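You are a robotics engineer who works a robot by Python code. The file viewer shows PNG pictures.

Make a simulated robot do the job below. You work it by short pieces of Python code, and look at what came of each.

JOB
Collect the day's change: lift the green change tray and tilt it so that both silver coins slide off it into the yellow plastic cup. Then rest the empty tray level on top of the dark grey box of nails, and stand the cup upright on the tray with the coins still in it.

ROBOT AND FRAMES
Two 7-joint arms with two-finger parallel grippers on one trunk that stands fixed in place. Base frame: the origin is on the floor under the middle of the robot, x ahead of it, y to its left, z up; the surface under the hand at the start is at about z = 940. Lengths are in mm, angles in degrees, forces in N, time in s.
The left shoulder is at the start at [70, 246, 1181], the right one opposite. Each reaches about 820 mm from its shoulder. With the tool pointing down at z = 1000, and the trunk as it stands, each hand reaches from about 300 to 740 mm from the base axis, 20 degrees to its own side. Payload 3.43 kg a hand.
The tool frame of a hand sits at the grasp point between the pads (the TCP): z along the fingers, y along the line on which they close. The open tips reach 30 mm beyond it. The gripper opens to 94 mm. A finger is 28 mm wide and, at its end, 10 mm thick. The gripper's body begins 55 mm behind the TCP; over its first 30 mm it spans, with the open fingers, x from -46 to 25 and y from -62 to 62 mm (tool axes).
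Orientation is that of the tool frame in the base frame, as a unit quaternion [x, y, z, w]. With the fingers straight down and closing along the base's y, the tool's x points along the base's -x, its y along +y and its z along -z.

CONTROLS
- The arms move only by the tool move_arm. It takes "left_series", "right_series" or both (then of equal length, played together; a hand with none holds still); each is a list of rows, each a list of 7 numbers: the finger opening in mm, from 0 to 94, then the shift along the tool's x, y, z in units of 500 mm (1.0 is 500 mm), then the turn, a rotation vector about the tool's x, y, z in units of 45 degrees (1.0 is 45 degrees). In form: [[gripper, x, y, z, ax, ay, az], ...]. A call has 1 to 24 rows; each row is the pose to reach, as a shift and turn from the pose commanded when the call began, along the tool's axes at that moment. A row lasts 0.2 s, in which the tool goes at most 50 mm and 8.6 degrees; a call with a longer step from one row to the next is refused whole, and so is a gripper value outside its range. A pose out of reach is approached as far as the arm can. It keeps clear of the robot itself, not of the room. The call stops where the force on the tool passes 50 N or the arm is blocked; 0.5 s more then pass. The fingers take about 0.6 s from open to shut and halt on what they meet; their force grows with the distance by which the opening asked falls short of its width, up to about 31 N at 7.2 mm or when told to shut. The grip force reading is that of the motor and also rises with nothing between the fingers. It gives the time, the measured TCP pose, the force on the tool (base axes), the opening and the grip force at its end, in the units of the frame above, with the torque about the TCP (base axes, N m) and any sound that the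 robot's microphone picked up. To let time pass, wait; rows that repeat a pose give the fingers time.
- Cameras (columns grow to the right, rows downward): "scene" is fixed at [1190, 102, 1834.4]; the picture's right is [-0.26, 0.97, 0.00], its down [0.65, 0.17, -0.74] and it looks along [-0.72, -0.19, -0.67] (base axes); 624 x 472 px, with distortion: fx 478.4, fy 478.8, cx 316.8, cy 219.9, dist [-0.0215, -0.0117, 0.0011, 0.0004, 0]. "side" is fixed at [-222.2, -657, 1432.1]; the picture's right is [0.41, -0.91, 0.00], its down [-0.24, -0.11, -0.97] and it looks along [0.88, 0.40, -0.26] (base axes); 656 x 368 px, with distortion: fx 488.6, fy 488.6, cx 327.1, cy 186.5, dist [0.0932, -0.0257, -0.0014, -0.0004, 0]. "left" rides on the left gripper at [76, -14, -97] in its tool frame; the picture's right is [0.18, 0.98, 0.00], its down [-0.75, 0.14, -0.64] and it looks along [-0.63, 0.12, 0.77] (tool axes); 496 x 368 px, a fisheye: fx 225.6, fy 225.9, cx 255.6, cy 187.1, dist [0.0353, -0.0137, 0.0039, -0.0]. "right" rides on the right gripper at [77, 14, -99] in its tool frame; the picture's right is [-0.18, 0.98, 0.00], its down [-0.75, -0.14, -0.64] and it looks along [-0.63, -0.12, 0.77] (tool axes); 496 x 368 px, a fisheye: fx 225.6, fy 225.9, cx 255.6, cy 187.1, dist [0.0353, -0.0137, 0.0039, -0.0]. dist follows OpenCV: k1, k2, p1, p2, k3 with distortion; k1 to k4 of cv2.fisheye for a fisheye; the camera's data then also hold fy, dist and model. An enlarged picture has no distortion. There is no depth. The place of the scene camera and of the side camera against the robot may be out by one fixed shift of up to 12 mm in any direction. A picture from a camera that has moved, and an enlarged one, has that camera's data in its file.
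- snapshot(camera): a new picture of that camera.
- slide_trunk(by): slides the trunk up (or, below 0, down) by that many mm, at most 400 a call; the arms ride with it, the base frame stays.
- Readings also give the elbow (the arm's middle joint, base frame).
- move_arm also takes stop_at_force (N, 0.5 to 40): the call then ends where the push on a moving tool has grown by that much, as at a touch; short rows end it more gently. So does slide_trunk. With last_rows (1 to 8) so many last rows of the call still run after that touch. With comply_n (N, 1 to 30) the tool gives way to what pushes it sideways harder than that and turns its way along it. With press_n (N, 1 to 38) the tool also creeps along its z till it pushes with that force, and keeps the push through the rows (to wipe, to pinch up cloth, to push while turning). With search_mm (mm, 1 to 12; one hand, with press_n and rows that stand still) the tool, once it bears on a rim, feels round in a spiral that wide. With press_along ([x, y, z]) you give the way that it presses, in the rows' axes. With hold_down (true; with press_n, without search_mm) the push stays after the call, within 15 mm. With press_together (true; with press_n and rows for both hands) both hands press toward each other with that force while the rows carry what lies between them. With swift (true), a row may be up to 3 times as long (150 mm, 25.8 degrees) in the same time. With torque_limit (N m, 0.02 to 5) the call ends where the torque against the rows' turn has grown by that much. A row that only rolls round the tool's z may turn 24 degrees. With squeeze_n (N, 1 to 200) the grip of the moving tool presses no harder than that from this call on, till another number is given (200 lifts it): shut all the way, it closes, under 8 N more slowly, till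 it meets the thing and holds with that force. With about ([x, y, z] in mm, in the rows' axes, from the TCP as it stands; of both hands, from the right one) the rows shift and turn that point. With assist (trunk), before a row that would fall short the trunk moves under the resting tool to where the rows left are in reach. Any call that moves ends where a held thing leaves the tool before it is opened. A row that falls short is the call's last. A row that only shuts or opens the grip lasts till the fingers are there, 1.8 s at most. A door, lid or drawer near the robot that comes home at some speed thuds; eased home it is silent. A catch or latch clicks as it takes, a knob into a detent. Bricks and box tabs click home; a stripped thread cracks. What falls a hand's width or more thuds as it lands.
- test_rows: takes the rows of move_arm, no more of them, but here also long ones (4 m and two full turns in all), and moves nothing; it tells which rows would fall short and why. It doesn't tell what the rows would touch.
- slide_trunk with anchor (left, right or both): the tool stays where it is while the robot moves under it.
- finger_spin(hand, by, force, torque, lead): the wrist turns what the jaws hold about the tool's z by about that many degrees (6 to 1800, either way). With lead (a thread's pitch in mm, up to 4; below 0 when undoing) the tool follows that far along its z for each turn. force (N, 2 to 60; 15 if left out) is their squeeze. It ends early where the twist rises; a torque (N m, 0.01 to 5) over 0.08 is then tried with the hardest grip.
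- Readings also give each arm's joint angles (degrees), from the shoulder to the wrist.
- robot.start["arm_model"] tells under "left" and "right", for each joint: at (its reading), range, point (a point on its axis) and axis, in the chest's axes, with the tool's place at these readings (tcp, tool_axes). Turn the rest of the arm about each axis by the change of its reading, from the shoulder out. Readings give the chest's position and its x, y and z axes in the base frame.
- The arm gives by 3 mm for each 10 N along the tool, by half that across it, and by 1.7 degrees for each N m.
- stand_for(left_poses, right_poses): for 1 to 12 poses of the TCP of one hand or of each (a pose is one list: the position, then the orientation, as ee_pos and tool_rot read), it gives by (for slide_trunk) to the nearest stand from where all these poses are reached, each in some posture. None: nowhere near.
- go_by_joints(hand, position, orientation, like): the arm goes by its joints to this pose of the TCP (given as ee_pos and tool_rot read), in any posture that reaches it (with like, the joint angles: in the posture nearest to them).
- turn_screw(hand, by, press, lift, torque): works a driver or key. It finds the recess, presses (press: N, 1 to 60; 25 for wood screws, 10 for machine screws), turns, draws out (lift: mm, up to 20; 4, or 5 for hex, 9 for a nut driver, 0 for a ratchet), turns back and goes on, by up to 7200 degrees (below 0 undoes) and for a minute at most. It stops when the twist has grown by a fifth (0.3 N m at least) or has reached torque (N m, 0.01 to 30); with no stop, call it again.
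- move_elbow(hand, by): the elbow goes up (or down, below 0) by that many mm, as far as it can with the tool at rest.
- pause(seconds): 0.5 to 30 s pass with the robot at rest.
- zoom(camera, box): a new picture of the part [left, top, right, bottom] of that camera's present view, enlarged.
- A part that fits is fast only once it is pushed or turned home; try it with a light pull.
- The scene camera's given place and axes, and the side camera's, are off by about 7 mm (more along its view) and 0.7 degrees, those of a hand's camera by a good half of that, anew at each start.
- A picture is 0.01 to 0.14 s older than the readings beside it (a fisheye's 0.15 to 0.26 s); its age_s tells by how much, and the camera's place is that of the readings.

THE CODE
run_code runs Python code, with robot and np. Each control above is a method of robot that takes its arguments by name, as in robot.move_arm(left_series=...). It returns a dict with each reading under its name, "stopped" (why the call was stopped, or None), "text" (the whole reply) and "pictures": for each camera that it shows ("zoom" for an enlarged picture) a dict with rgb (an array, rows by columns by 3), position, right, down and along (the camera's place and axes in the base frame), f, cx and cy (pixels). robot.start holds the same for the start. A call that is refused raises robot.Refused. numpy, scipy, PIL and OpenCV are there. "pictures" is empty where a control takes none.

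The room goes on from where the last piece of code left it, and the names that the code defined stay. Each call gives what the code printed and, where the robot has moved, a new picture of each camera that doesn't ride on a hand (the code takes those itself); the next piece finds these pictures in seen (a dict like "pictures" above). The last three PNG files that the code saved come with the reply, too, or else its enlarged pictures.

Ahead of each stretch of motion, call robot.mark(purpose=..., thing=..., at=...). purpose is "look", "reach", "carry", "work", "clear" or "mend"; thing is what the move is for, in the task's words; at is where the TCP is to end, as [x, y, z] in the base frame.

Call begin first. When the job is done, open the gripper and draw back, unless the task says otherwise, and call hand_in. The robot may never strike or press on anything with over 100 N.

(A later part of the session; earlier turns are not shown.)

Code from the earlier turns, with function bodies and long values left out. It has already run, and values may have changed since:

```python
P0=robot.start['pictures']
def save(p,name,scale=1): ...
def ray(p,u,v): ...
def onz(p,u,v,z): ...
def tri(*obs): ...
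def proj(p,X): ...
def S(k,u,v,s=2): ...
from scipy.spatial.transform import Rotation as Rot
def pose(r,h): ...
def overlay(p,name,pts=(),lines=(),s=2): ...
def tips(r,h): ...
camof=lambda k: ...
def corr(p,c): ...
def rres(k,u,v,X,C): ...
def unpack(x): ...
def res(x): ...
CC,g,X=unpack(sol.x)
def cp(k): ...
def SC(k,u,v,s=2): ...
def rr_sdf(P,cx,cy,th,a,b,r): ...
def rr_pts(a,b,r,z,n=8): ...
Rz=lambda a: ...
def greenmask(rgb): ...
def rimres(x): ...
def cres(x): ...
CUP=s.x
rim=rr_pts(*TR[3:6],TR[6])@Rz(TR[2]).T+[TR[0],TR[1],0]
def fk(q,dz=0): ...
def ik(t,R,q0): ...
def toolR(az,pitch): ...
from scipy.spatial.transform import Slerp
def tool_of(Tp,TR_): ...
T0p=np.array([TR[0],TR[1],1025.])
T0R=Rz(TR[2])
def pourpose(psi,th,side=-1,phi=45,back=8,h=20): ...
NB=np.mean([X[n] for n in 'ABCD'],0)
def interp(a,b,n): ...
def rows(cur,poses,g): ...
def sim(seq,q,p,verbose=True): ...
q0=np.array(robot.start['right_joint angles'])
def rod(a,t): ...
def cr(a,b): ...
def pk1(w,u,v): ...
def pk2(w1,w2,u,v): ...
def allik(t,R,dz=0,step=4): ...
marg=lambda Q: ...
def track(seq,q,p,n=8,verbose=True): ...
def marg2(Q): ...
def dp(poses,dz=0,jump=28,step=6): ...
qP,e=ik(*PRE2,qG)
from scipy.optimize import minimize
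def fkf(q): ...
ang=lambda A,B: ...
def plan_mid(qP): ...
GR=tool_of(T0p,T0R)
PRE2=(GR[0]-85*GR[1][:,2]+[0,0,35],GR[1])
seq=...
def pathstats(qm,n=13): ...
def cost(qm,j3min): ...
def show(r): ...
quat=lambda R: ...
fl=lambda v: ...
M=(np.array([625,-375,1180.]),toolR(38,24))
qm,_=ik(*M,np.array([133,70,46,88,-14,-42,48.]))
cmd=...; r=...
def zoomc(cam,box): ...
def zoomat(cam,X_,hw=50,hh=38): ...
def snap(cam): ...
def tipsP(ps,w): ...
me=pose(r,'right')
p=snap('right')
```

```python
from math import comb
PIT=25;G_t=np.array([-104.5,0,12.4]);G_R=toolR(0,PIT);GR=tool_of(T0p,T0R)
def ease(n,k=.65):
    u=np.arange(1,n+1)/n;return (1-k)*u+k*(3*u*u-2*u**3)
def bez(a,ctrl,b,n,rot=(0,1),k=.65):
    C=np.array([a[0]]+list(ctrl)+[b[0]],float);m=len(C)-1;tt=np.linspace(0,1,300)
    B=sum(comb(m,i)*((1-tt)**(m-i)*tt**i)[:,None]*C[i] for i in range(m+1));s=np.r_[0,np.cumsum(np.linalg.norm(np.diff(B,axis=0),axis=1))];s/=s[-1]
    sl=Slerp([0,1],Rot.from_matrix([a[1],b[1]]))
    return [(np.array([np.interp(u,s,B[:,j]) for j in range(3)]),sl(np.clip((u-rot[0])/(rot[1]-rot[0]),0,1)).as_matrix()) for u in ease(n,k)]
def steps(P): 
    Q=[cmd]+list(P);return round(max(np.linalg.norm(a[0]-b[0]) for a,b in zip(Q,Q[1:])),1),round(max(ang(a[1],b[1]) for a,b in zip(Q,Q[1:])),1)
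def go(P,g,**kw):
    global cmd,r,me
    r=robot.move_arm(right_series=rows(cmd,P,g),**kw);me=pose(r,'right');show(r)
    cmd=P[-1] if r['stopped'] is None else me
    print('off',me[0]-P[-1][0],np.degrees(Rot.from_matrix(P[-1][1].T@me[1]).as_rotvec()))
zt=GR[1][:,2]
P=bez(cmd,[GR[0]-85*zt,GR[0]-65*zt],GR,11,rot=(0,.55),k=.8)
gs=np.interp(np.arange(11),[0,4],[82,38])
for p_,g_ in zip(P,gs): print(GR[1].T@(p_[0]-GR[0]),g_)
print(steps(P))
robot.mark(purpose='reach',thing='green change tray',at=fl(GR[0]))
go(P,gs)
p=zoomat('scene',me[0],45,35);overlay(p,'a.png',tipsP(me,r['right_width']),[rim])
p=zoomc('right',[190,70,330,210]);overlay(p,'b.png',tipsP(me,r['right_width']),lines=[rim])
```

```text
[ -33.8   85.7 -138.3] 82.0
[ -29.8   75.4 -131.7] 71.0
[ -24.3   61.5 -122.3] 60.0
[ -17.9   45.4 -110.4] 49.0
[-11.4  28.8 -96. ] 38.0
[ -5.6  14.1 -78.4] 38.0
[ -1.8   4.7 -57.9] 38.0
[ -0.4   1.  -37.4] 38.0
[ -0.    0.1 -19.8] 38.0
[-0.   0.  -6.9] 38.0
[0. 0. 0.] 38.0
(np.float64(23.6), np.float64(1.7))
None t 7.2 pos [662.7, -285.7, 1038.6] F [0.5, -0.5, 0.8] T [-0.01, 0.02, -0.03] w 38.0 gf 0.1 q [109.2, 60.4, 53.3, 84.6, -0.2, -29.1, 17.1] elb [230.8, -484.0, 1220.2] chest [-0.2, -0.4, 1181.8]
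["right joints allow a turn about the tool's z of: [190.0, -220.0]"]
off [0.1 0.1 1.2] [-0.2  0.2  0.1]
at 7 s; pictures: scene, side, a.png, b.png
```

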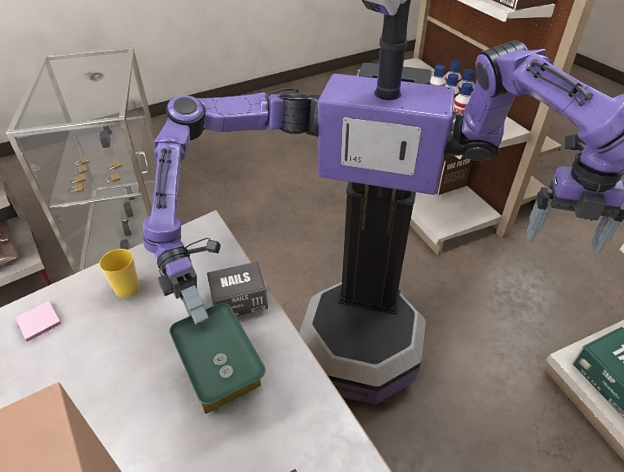

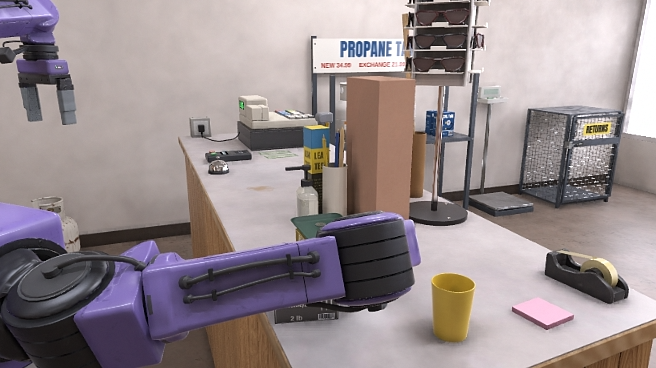

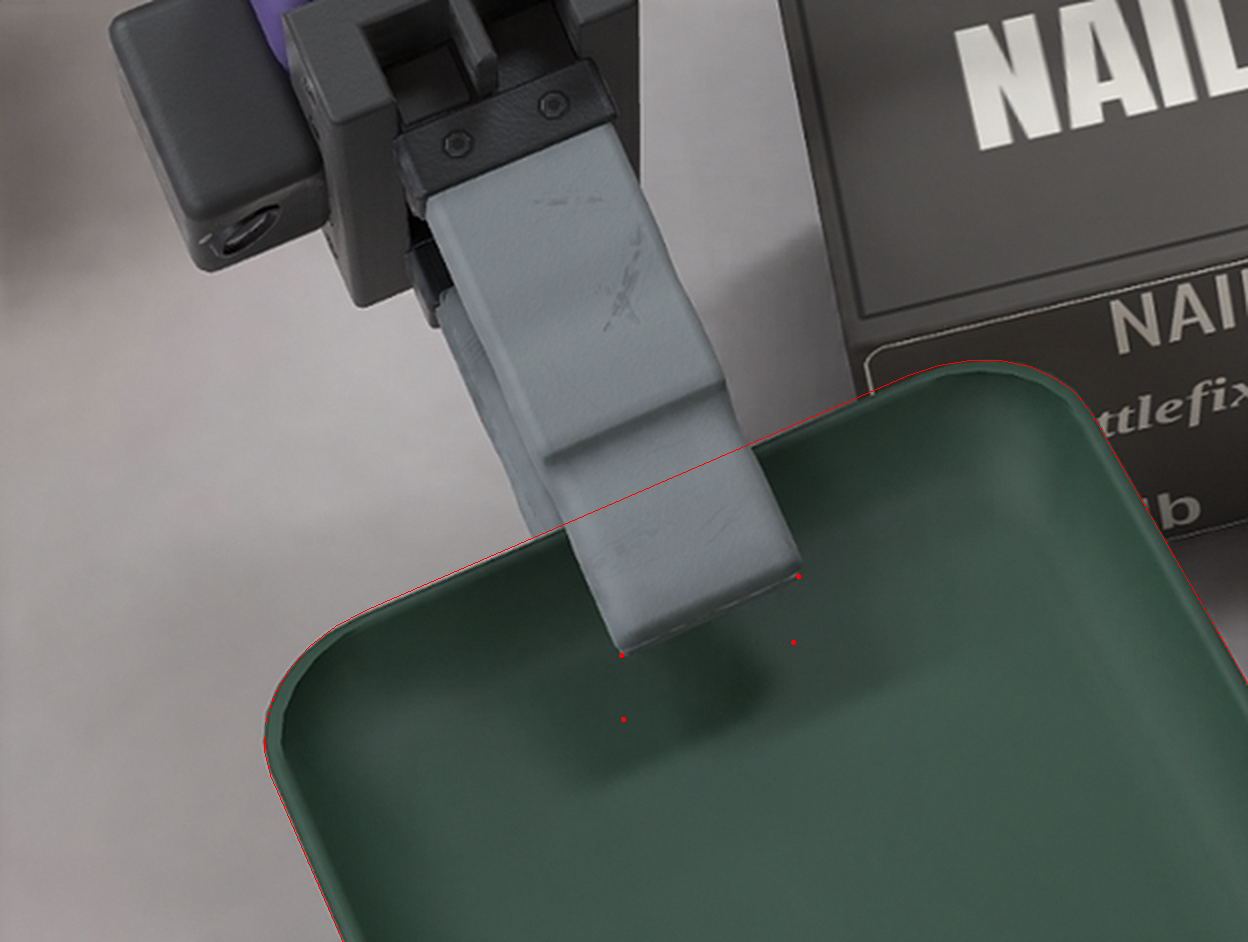

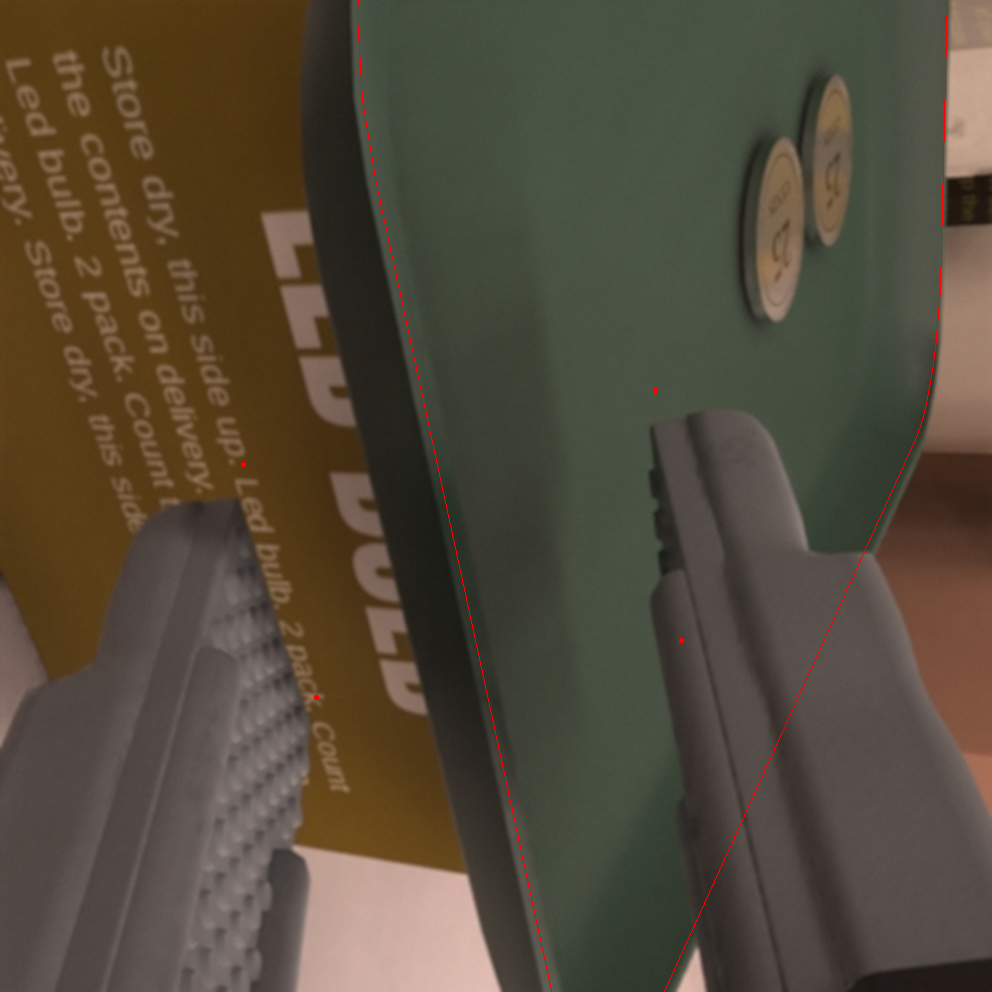

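```python
_t,_R=pose(robot.start,'right');_p=corr(P0['right'],CC['right'])
HE=(_R.T@(_p['position']-_t),_R.T@np.stack([_p['right'],_p['down'],_p['along']],1))
def handcam(p,ps):
    q=dict(p);q['position']=ps[0]+ps[1]@HE[0];q['right'],q['down'],q['along']=(ps[1]@HE[1]).T;return q
def hz(box): return handcam(robot.zoom(camera='right',box=box)['pictures']['zoom'],me)
def hs(): return handcam(robot.snapshot(camera='right')['pictures']['right'],me)
H0=hz([150,10,350,230])
robot.mark(purpose='reach',thing='green change tray',at=fl(GR[0]))
go([GR]*5,[28,19,12,6,0])
p=zoomc('scene',[160,298,275,418]);overlay(p,'a.png',tipsP(me,r['right_width']),[rim])
H1=hz([150,10,350,230]);overlay(H1,'b.png',tipsP(me,r['right_width']),lines=[rim])
```

```text
None t 9.2 pos [663.5, -285.8, 1039.0] F [0.3, -0.7, -0.5] T [-0.1, 0.06, -0.04] w 10.0 gf 29.6 q [109.6, 60.2, 52.9, 84.4, -0.4, -29.3, 17.6] elb [229.5, -486.3, 1220.4] chest [-0.1, -0.6, 1181.8]
["right joints allow a turn about the tool's z of: [190.0, -220.0]"]
off [ 0.9 -0.   1.6] [0.2 0.1 0.1]
at 9 s; pictures: scene, side, a.png, b.png
```

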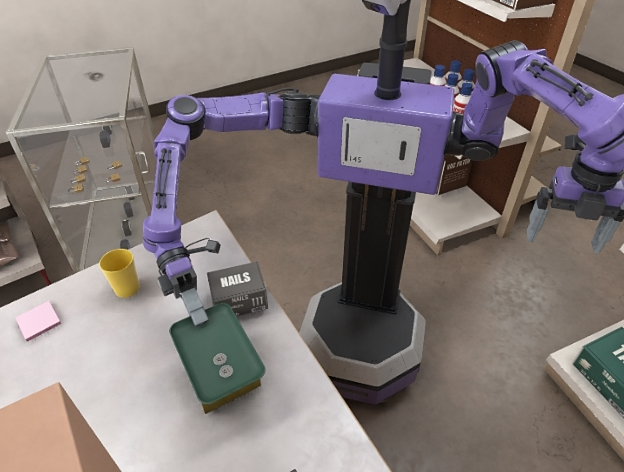

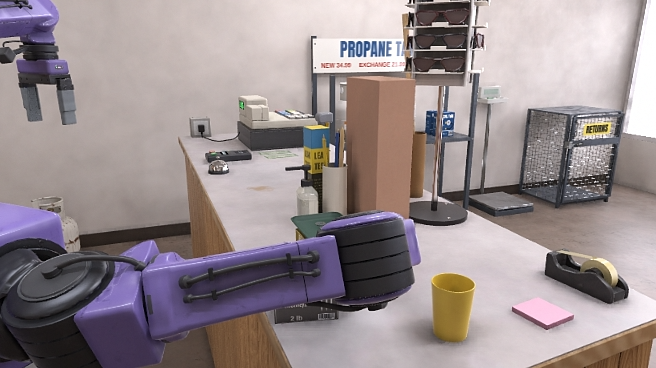

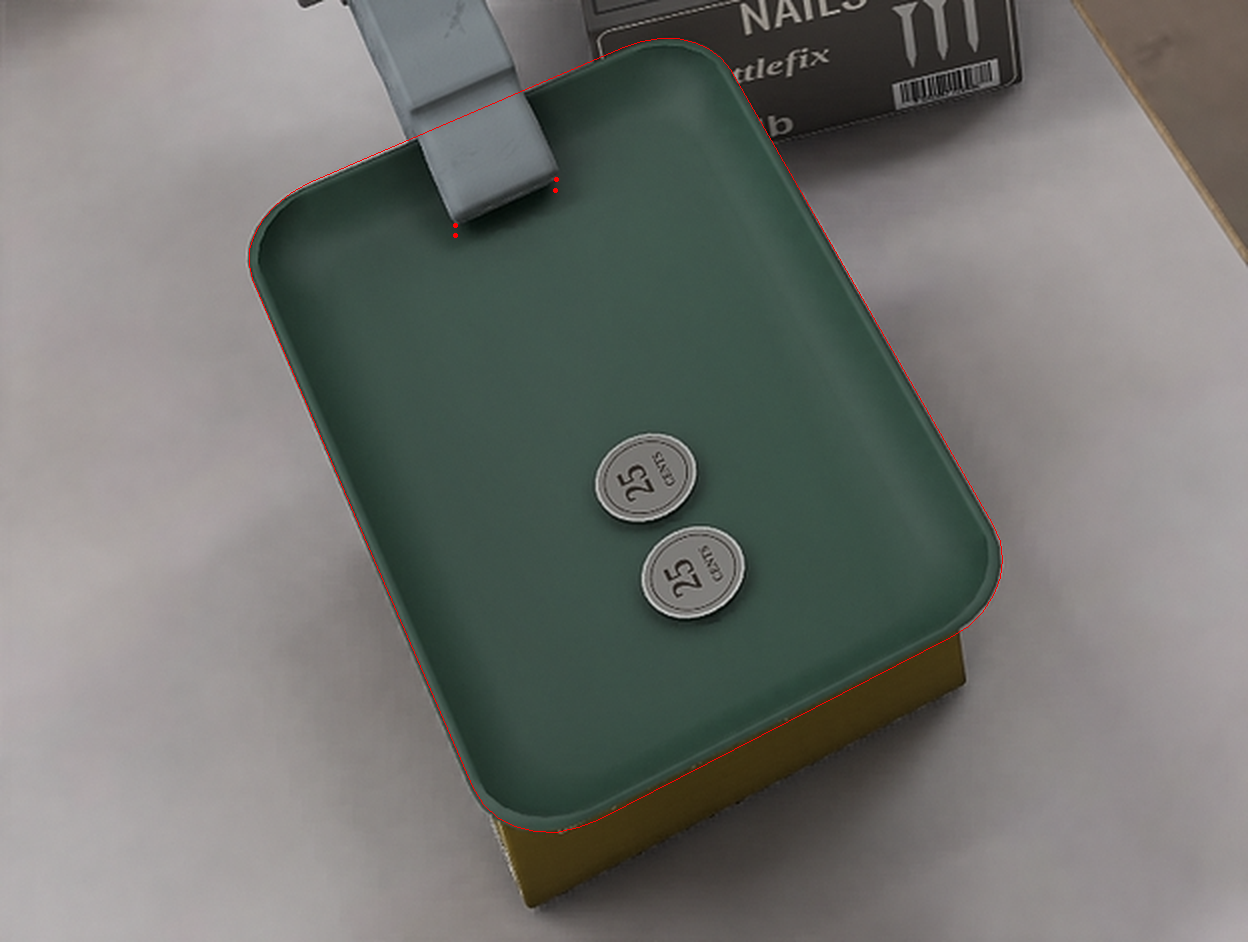

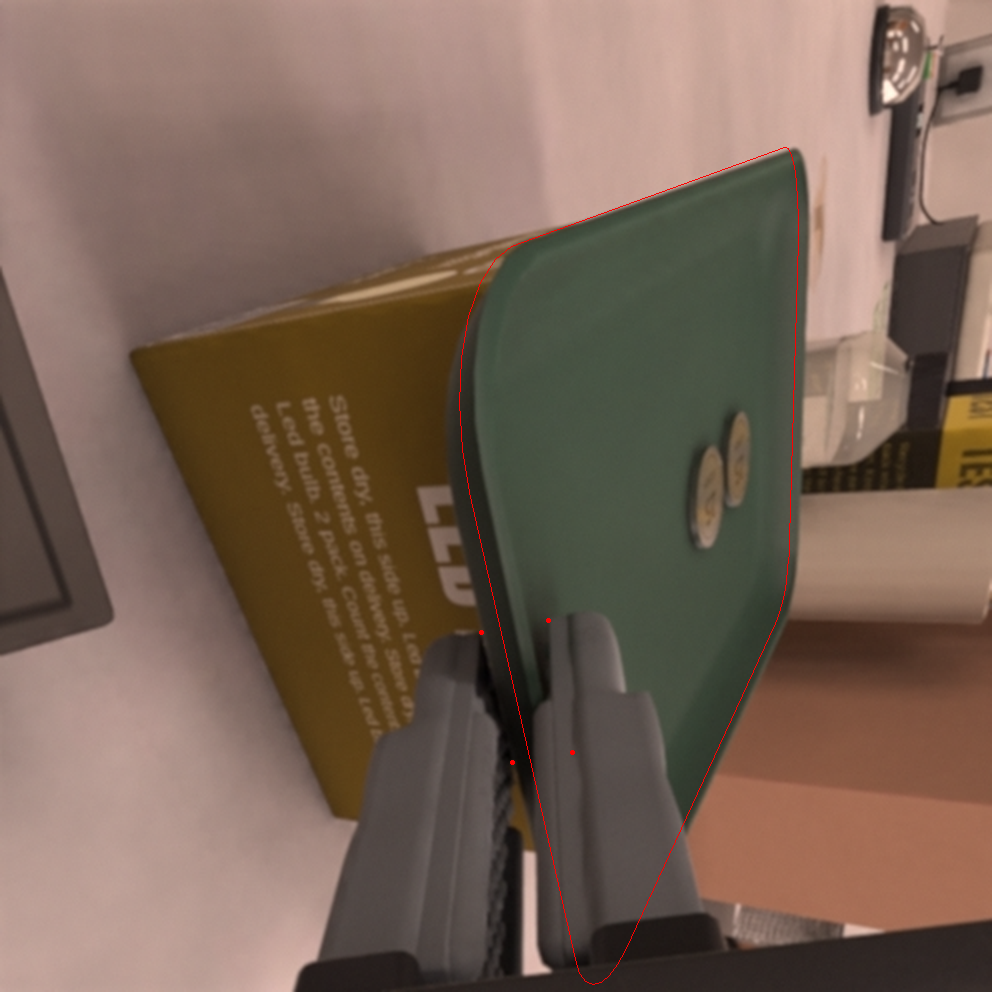

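```python
G_t=np.array([-104.5,0,11.0])
def dense(L,st=2.):
    o=[]
    for a,b in zip(L,L[1:]):
        n=max(1,int(np.linalg.norm(b-a)/st));o+=[a+(b-a)*i/n for i in range(n)]
    return np.array(o)
SH=np.vstack([dense(rr_pts(100.6-i,65-i,max(21.5-i,1),max(13.4-i*13.4/13,0))) for i in list(np.arange(0,13.1,1.3))+list(range(15,60,3))])
rimL=rr_pts(100.6,65,21.5,13.4)
def clear(T):
    W=T[0]+SH@T[1].T;rad=np.linalg.norm(W[:,:2]-CUP[:2],axis=1);dz=W[:,2]-CUP[3]
    return np.hypot(rad-(35.9+.085*np.minimum(dz,0)),np.maximum(dz,0)).min()-1
for th in(0,10,20,30,40,50,60,70,80,90): print(th,[(h,round(float(clear(pourpose(30,th,1,back=8,h=h))),1)) for h in(25,20,15,10,5,0,-5)])
psi=lambda th:28+14*th/80
Tp=pourpose(psi(5),5,1,back=8,h=36);A5=tool_of(*Tp)
up=np.array([0,0,1.])
P=bez(cmd,[cmd[0]+70*up,cmd[0]+60*up+[-15,-20,0],A5[0]+[60,100,12]],A5,19,rot=(.12,1),k=.9)
print(steps(P))
FING=np.array([[x,-16,z] for x in(-14,0,14) for z in(30,15,0,-20,-40)]+[[x,-48,z] for x in(-25,25) for z in(-55,-100)])
def tray_of(ps): R=ps[1]@G_R.T;return ps[0]-R@G_t,R
for p_ in P:
    T=tray_of(p_);print(p_[0],round(clear(T)),round((T[0]+SH@T[1].T)[:,2].min()),round((p_[0]+FING@p_[1].T)[:,2].min()))
tl=[tool_of(*pourpose(psi(t),t,1,h=h)) for t,h in((20,22),(45,10),(70,2),(92,0))]
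print(robot.test_rows(right_series=rows(cmd,P+tl,0))['text'])
```

```text
0 [(25, 10.6), (20, 5.6), (15, 0.6), (10, -0.9), (5, -1.0), (0, -1.0), (-5, -1.0)]
10 [(25, 14.7), (20, 9.8), (15, 4.8), (10, -0.0), (5, -1.0), (0, -1.0), (-5, -0.9)]
20 [(25, 18.3), (20, 13.5), (15, 8.7), (10, 3.8), (5, -0.6), (0, -1.0), (-5, -1.0)]
30 [(25, 21.2), (20, 16.7), (15, 12.1), (10, 7.6), (5, 3.1), (0, -0.9), (-5, -1.0)]
40 [(25, 23.9), (20, 19.4), (15, 15.0), (10, 10.8), (5, 6.6), (0, 2.5), (-5, -0.6)]
50 [(25, 27.0), (20, 22.3), (15, 17.8), (10, 13.7), (5, 9.9), (0, 6.1), (-5, 2.3)]
60 [(25, 30.2), (20, 25.5), (15, 20.9), (10, 16.6), (5, 12.7), (0, 9.4), (-5, 6.1)]
70 [(25, 33.3), (20, 28.7), (15, 24.1), (10, 19.7), (5, 15.7), (0, 12.3), (-5, 9.6)]
80 [(25, 34.6), (20, 30.7), (15, 26.9), (10, 23.0), (5, 18.9), (0, 15.3), (-5, 12.6)]
90 [(25, 34.8), (20, 31.0), (15, 27.4), (10, 23.8), (5, 20.5), (0, 17.1), (-5, 13.6)]
(np.float64(37.4), np.float64(1.5))
[ 662.5 -285.8 1043.5] 204 1033 1016
[ 661.8 -286.8 1056.1] 203 1045 1029
[ 657.8 -293.2 1072.8] 198 1062 1046
[ 647.5 -310.  1085. ] 182 1074 1058
[ 633.7 -333.1 1091.4] 157 1079 1064
[ 617.8 -359.7 1094.8] 129 1082 1067
[ 600.6 -388.9 1096.7] 100 1082 1069
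[ 582.5 -419.7 1097.7] 73 1082 1070
[ 563.7 -451.6 1098. ] 50 1081 1070
[ 544.8 -483.9 1097.9] 45 1080 1070
[ 526.1 -515.8 1097.6] 43 1078 1069
[ 508.  -546.7 1096.9] 40 1076 1068
[ 490.9 -576.  1096.1] 37 1074 1067
[ 475.1 -602.8 1095.1] 33 1072 1066
[ 461.1 -626.7 1094. ] 29 1070 1065
[ 449.2 -646.9 1092.8] 29 1068 1064
[ 439.8 -662.8 1091.5] 27 1066 1062
[ 433.3 -673.6 1090.5] 25 1065 1061
[ 430.2 -678.8 1089.9] 24 1064 1061
every row is in reach
at 9 s; pictures: scene, side
```

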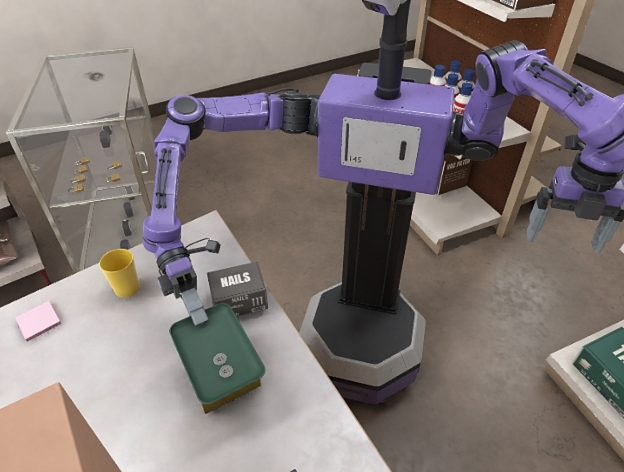

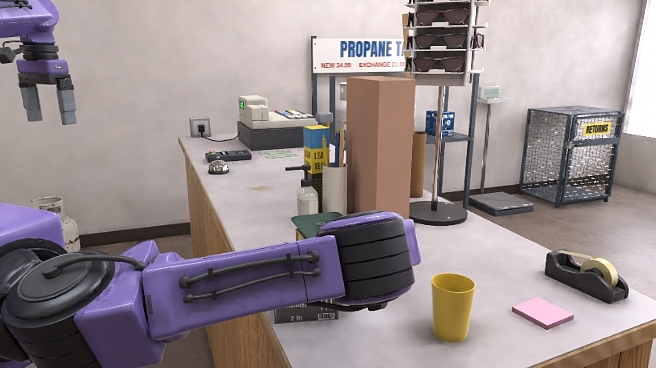

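```python
robot.mark(purpose='carry',thing='green change tray',at=fl(A5[0]))
go(P,0)
cuprim=np.array([[CUP[0]+CUP[2]*np.cos(a),CUP[1]+CUP[2]*np.sin(a),CUP[3]] for a in np.linspace(0,2*np.pi,40)])
def look3():
    global V1,V2,V3
    T=tray_of(cmd);rw=T[0]+rimL@T[1].T;c=(T[0]+[CUP[0],CUP[1],CUP[3]])/2
    V1=zoomat('scene',c*.5+T[0]*.5,70,55);overlay(V1,'a.png',lines=[rw,cuprim])
    V2=zoomat('side',c*.5+T[0]*.5,110,65);overlay(V2,'b.png',lines=[rw,cuprim])
    V3=handcam(robot.zoom(camera='right',box=[150,10,350,230])['pictures']['zoom'],cmd);overlay(V3,'c.png',lines=[rw,cuprim])
look3()
```

```text
None t 13.5 pos [429.9, -679.6, 1089.6] F [0.6, 0.6, -0.3] T [-0.08, 0.1, 0.01] w 9.9 gf 29.1 q [143.1, 108.5, 59.2, 68.0, -29.5, -90.2, 46.2] elb [41.1, -530.2, 1117.0] chest [0.5, -0.8, 1179.3]
["right joints allow a turn about the tool's z of: [130.0, -220.0]"]
off [-0.3 -0.8 -0.3] [-0.2  0.1 -0.1]
at 13 s; pictures: scene, side, a.png, b.png, c.png
```

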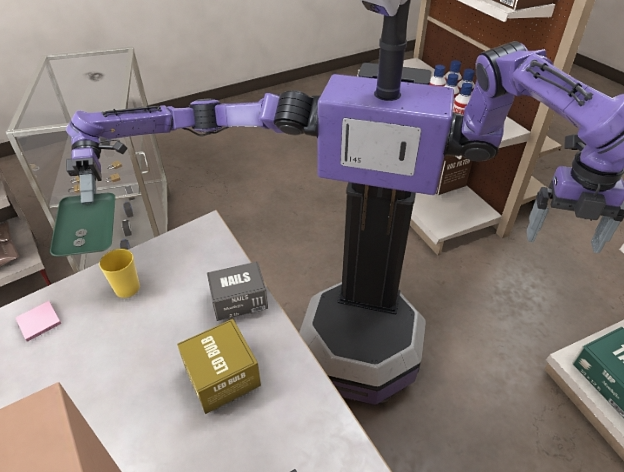

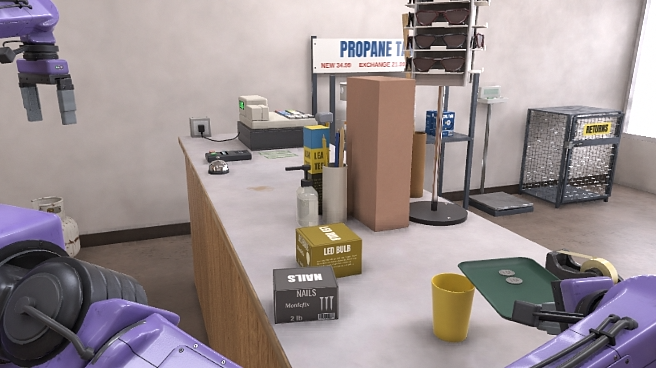

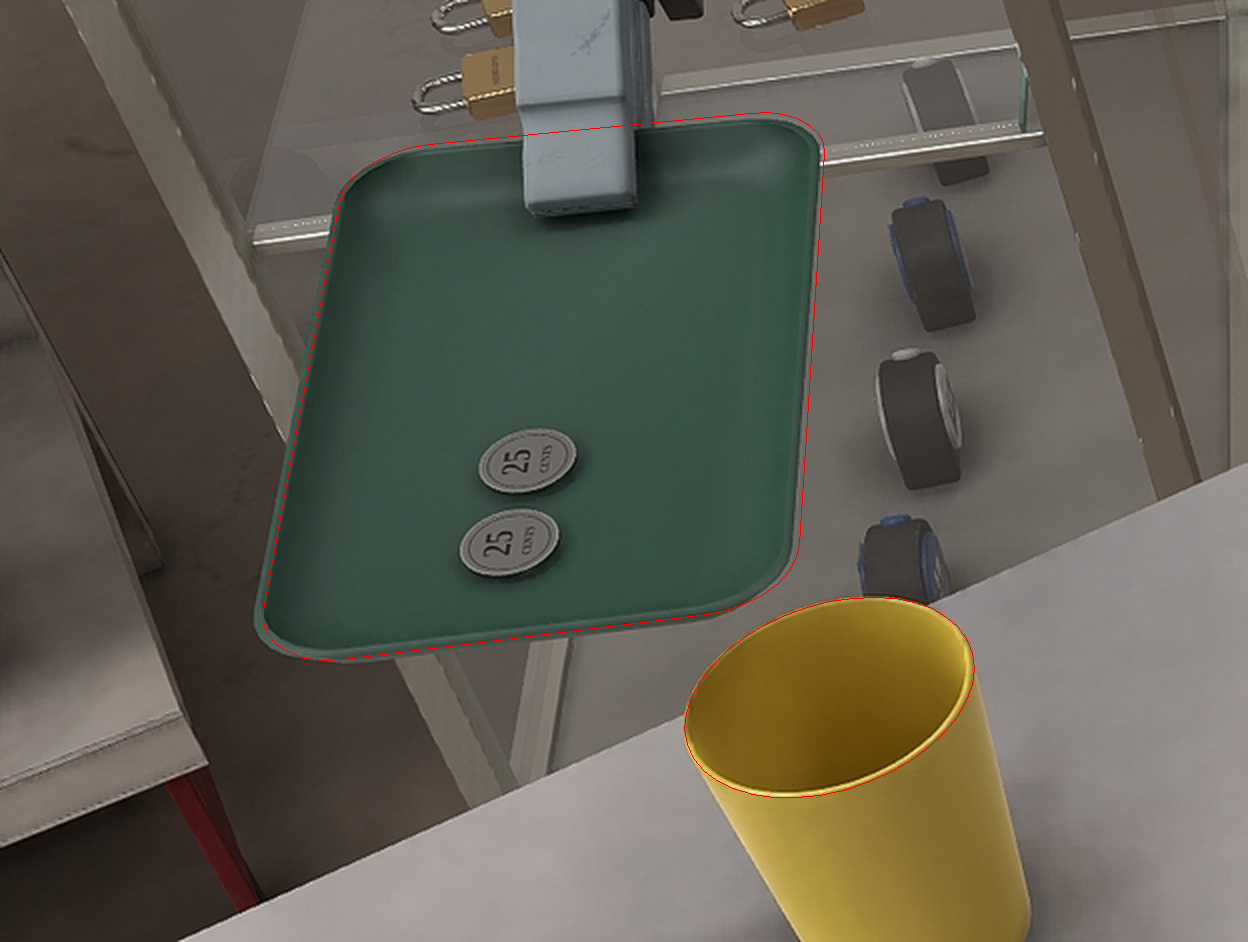

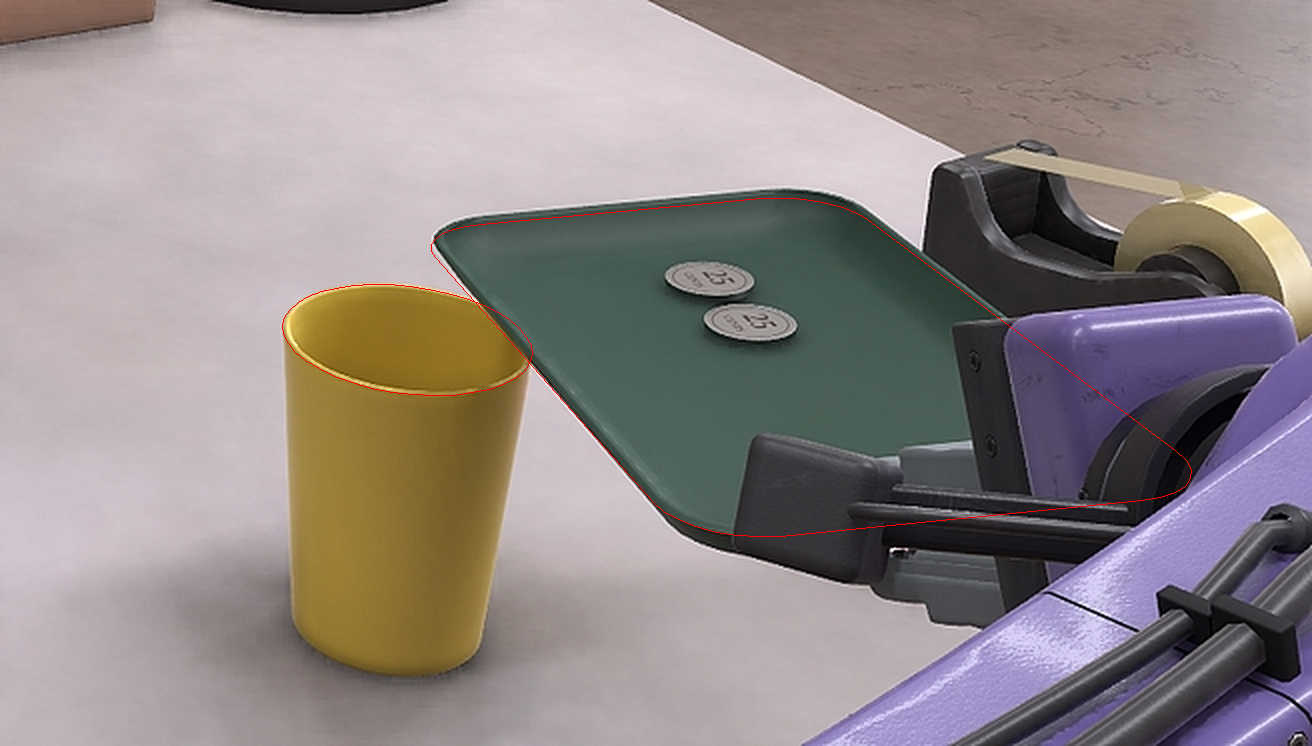

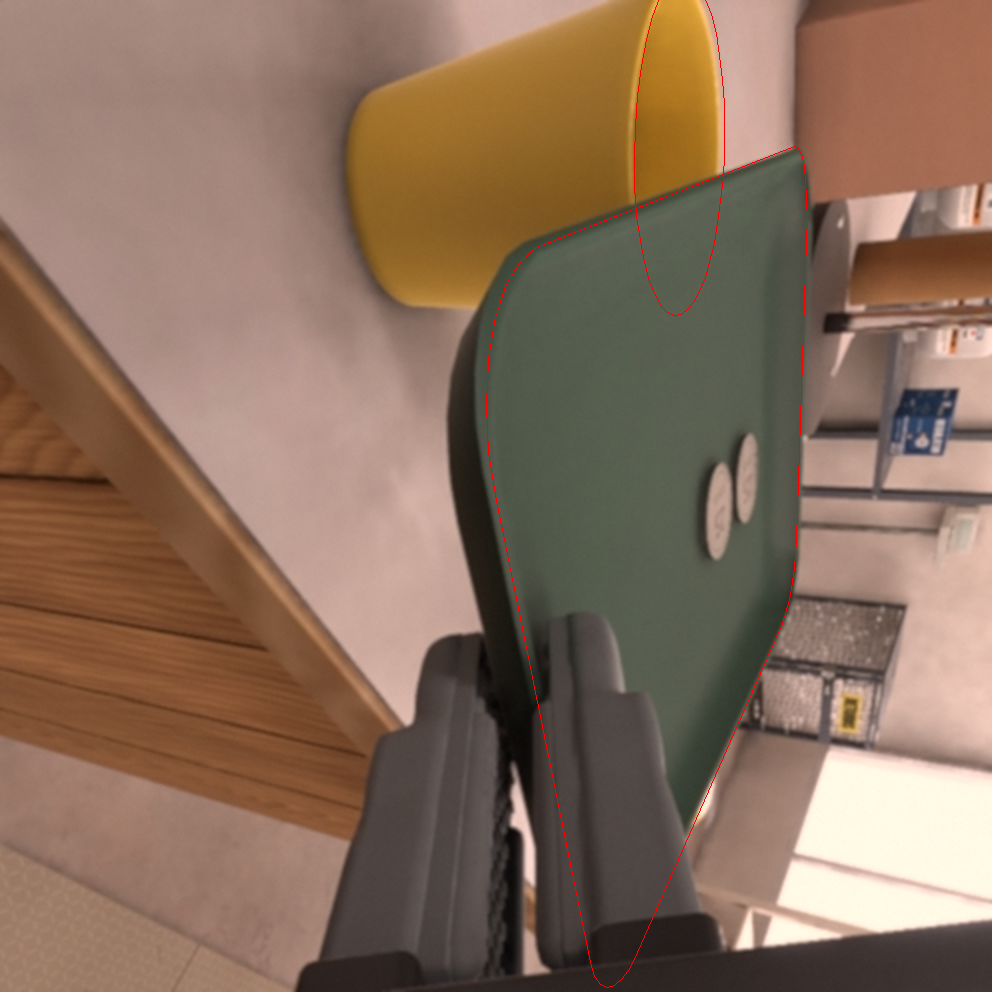

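```python
def U(p,u,v,s=2): return (p,(u+.5)/s-.5,(v+.5)/s-.5)
T=tray_of(cmd)
for a,b in(((527,461),(751,322)),((510,542),(710,278))):
    Xc,e=tri(U(V1,*a),U(V2,*b));print(T[1].T@(Xc-T[0]),e)
def onplane(p,u,v,T,h):
    o,d=ray(p,u,v);o=T[1].T@(o-T[0]);d=T[1].T@d;return o+d*(h-o[2])/d[2]
for q in((707,497),(738,458),(718,510),(747,478)): print(onplane(*U(V3,*q),T,5.8))
look3()
```

```text
[28.9 -7.8  7.1] [0.0, 0.0]
[59.5 -9.4  7.6] [0.1, 0.1]
[16.3  1.9  5.8]
[48.8  1.   5.8]
[26.4 -5.1  5.8]
[59.4 -8.   5.8]
at 13 s; pictures: a.png, b.png, c.png
```

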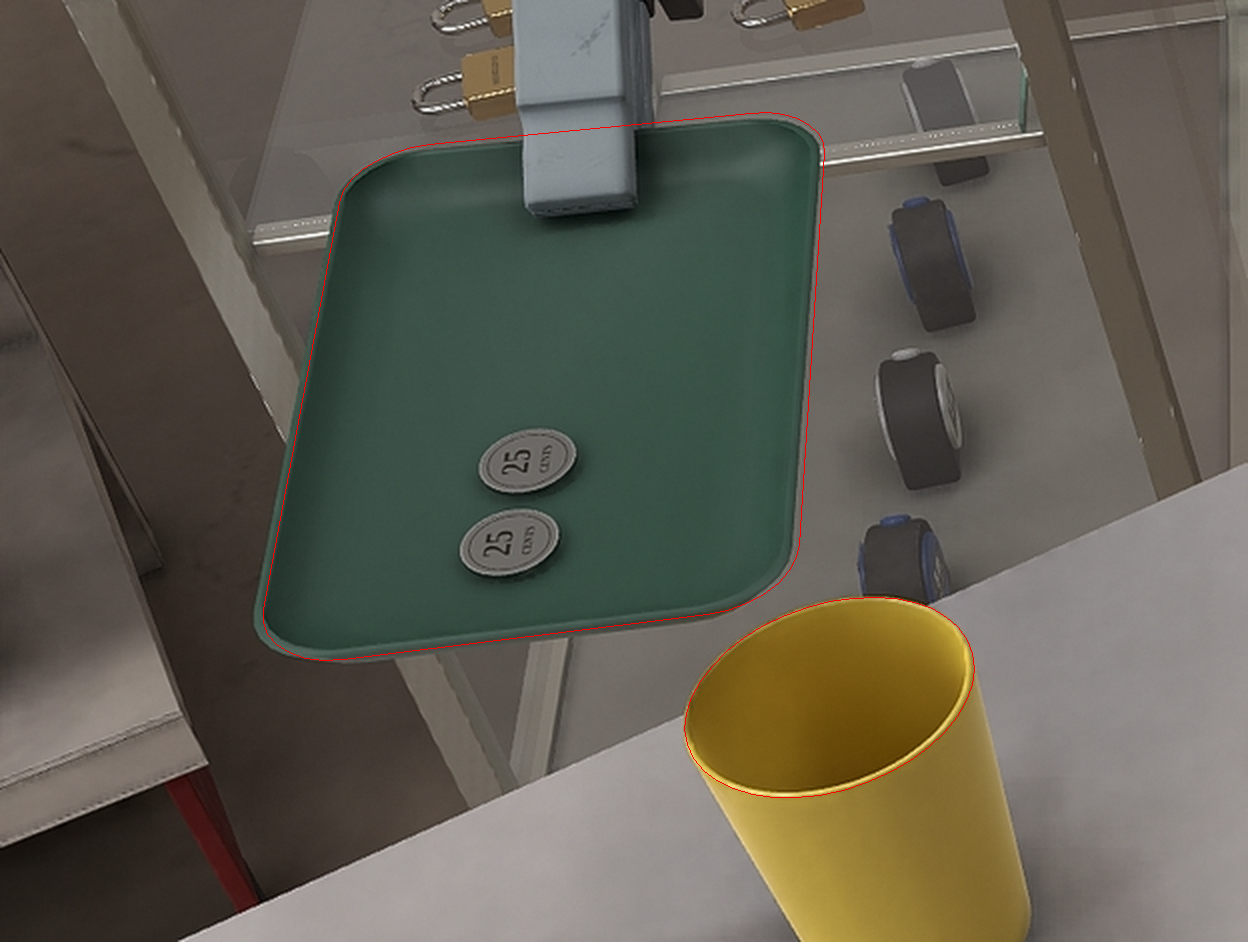

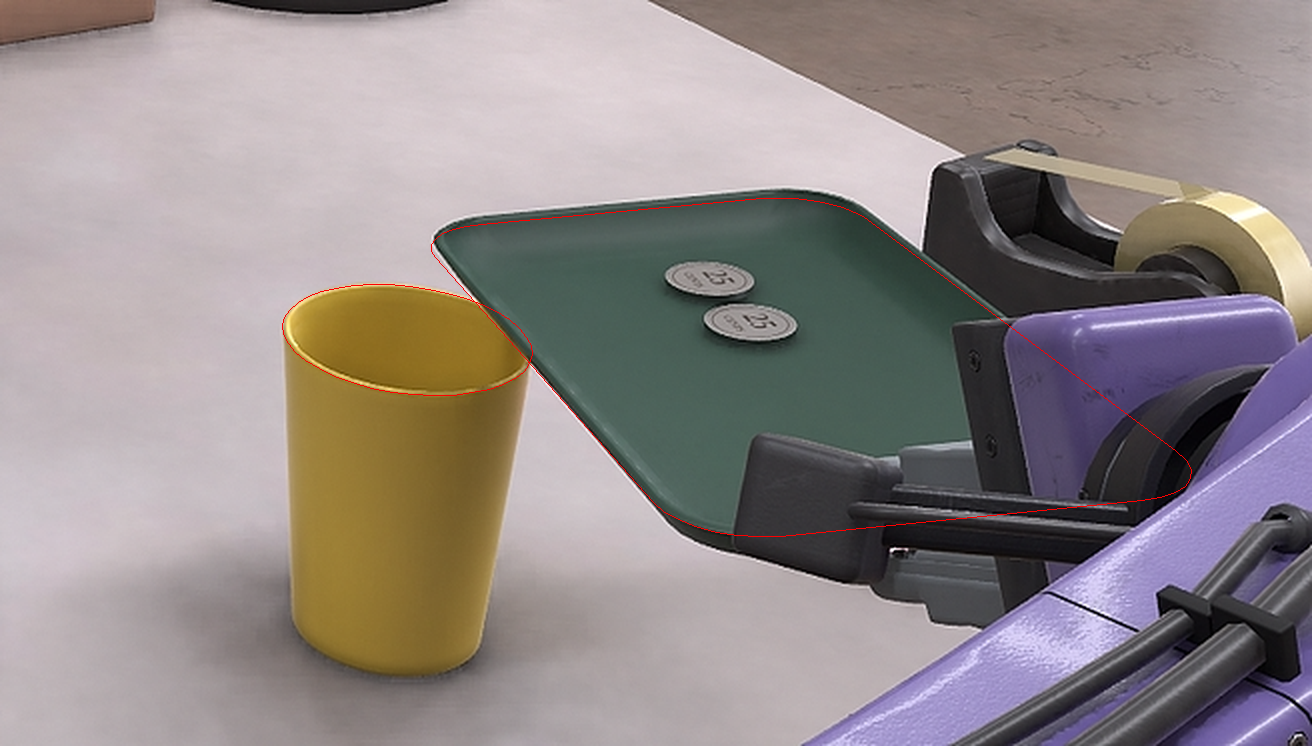

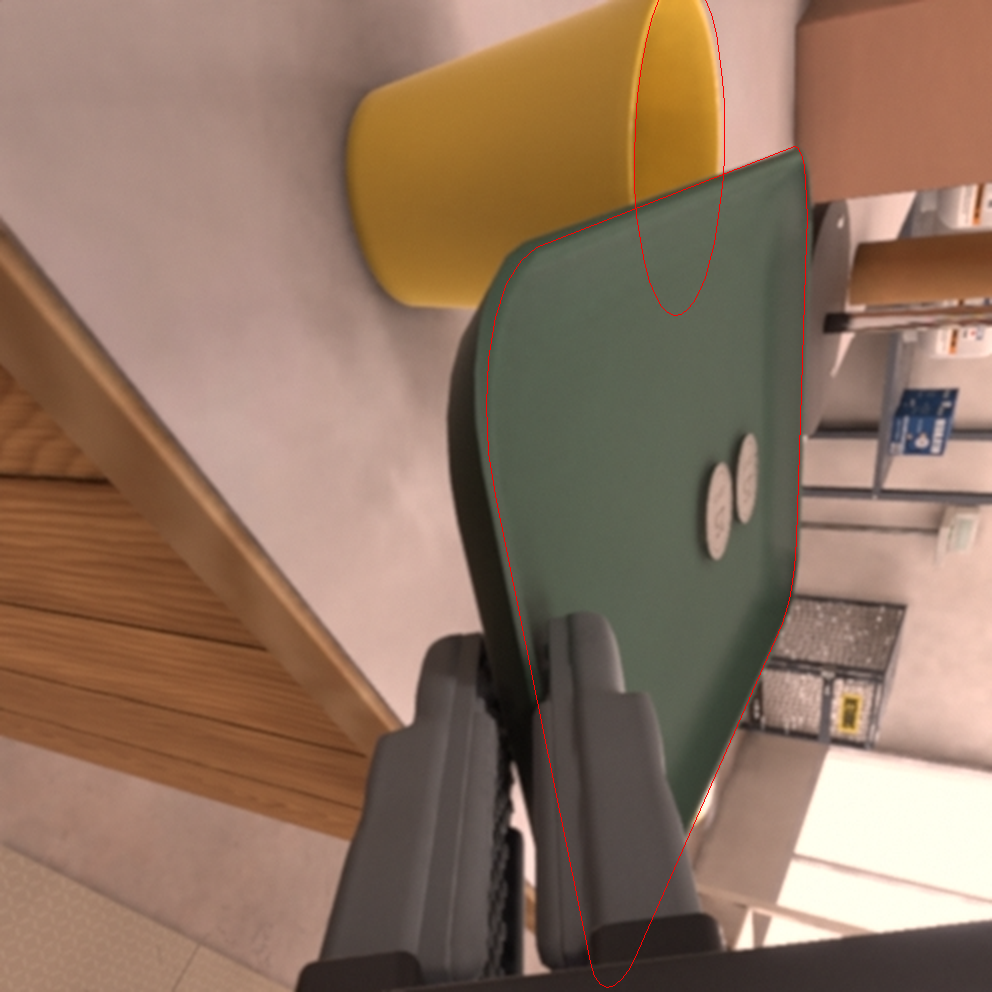

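```python
G_t=np.array([-104.5,1.2,10.2])
d45=np.array([1,1,0])/2**.5;LIP=np.array([79.1,43.5,13.4])+21.5*d45
def pp(th,phi,h,back=8):
    f=np.radians(phi);d=np.array([np.cos(f),np.sin(f),0]);R=Rz(psi(th))@Rot.from_rotvec(np.cross(up,d)*np.radians(th)).as_matrix()
    L=np.array([CUP[0],CUP[1],CUP[3]+h])-back*(Rz(psi(th))@d45);return L-R@LIP,R
hh=lambda th:np.interp(th,[5,12,20,30,40,50,60,70,90],[36,25,18,13,9,5,1,-2,-4])
ths=5+(36-5)*ease(16,.4)
P=[tool_of(*pp(t,np.interp(t,[5,10,22,36],[45,60,60,46]),hh(t))) for t in ths]
print(steps(P),[round(clear(tray_of(p_))) for p_ in P])
robot.mark(purpose='work',thing='green change tray',at=fl(P[-1][0]))
go(P,0);look3()
```

```text
(np.float64(7.3), np.float64(2.5)) [22, 20, 18, 15, 14, 13, 11, 10, 10, 10, 10, 10, 10, 10, 10, 10]
None t 17.1 pos [450.4, -658.8, 1152.5] F [0.5, -0.9, -0.8] T [-0.06, 0.1, 0.03] w 9.9 gf 28.8 q [139.2, 102.3, 70.5, 79.8, -52.1, -94.5, 48.3] elb [56.0, -534.9, 1145.8] chest [0.6, -0.6, 1179.3]
["right joints allow a turn about the tool's z of: [120.0, -220.0]"]
off [ 0.3  0.9 -1.4] [-0.1 -0.1 -0.1]
at 17 s; pictures: scene, side, a.png, b.png, c.png
```

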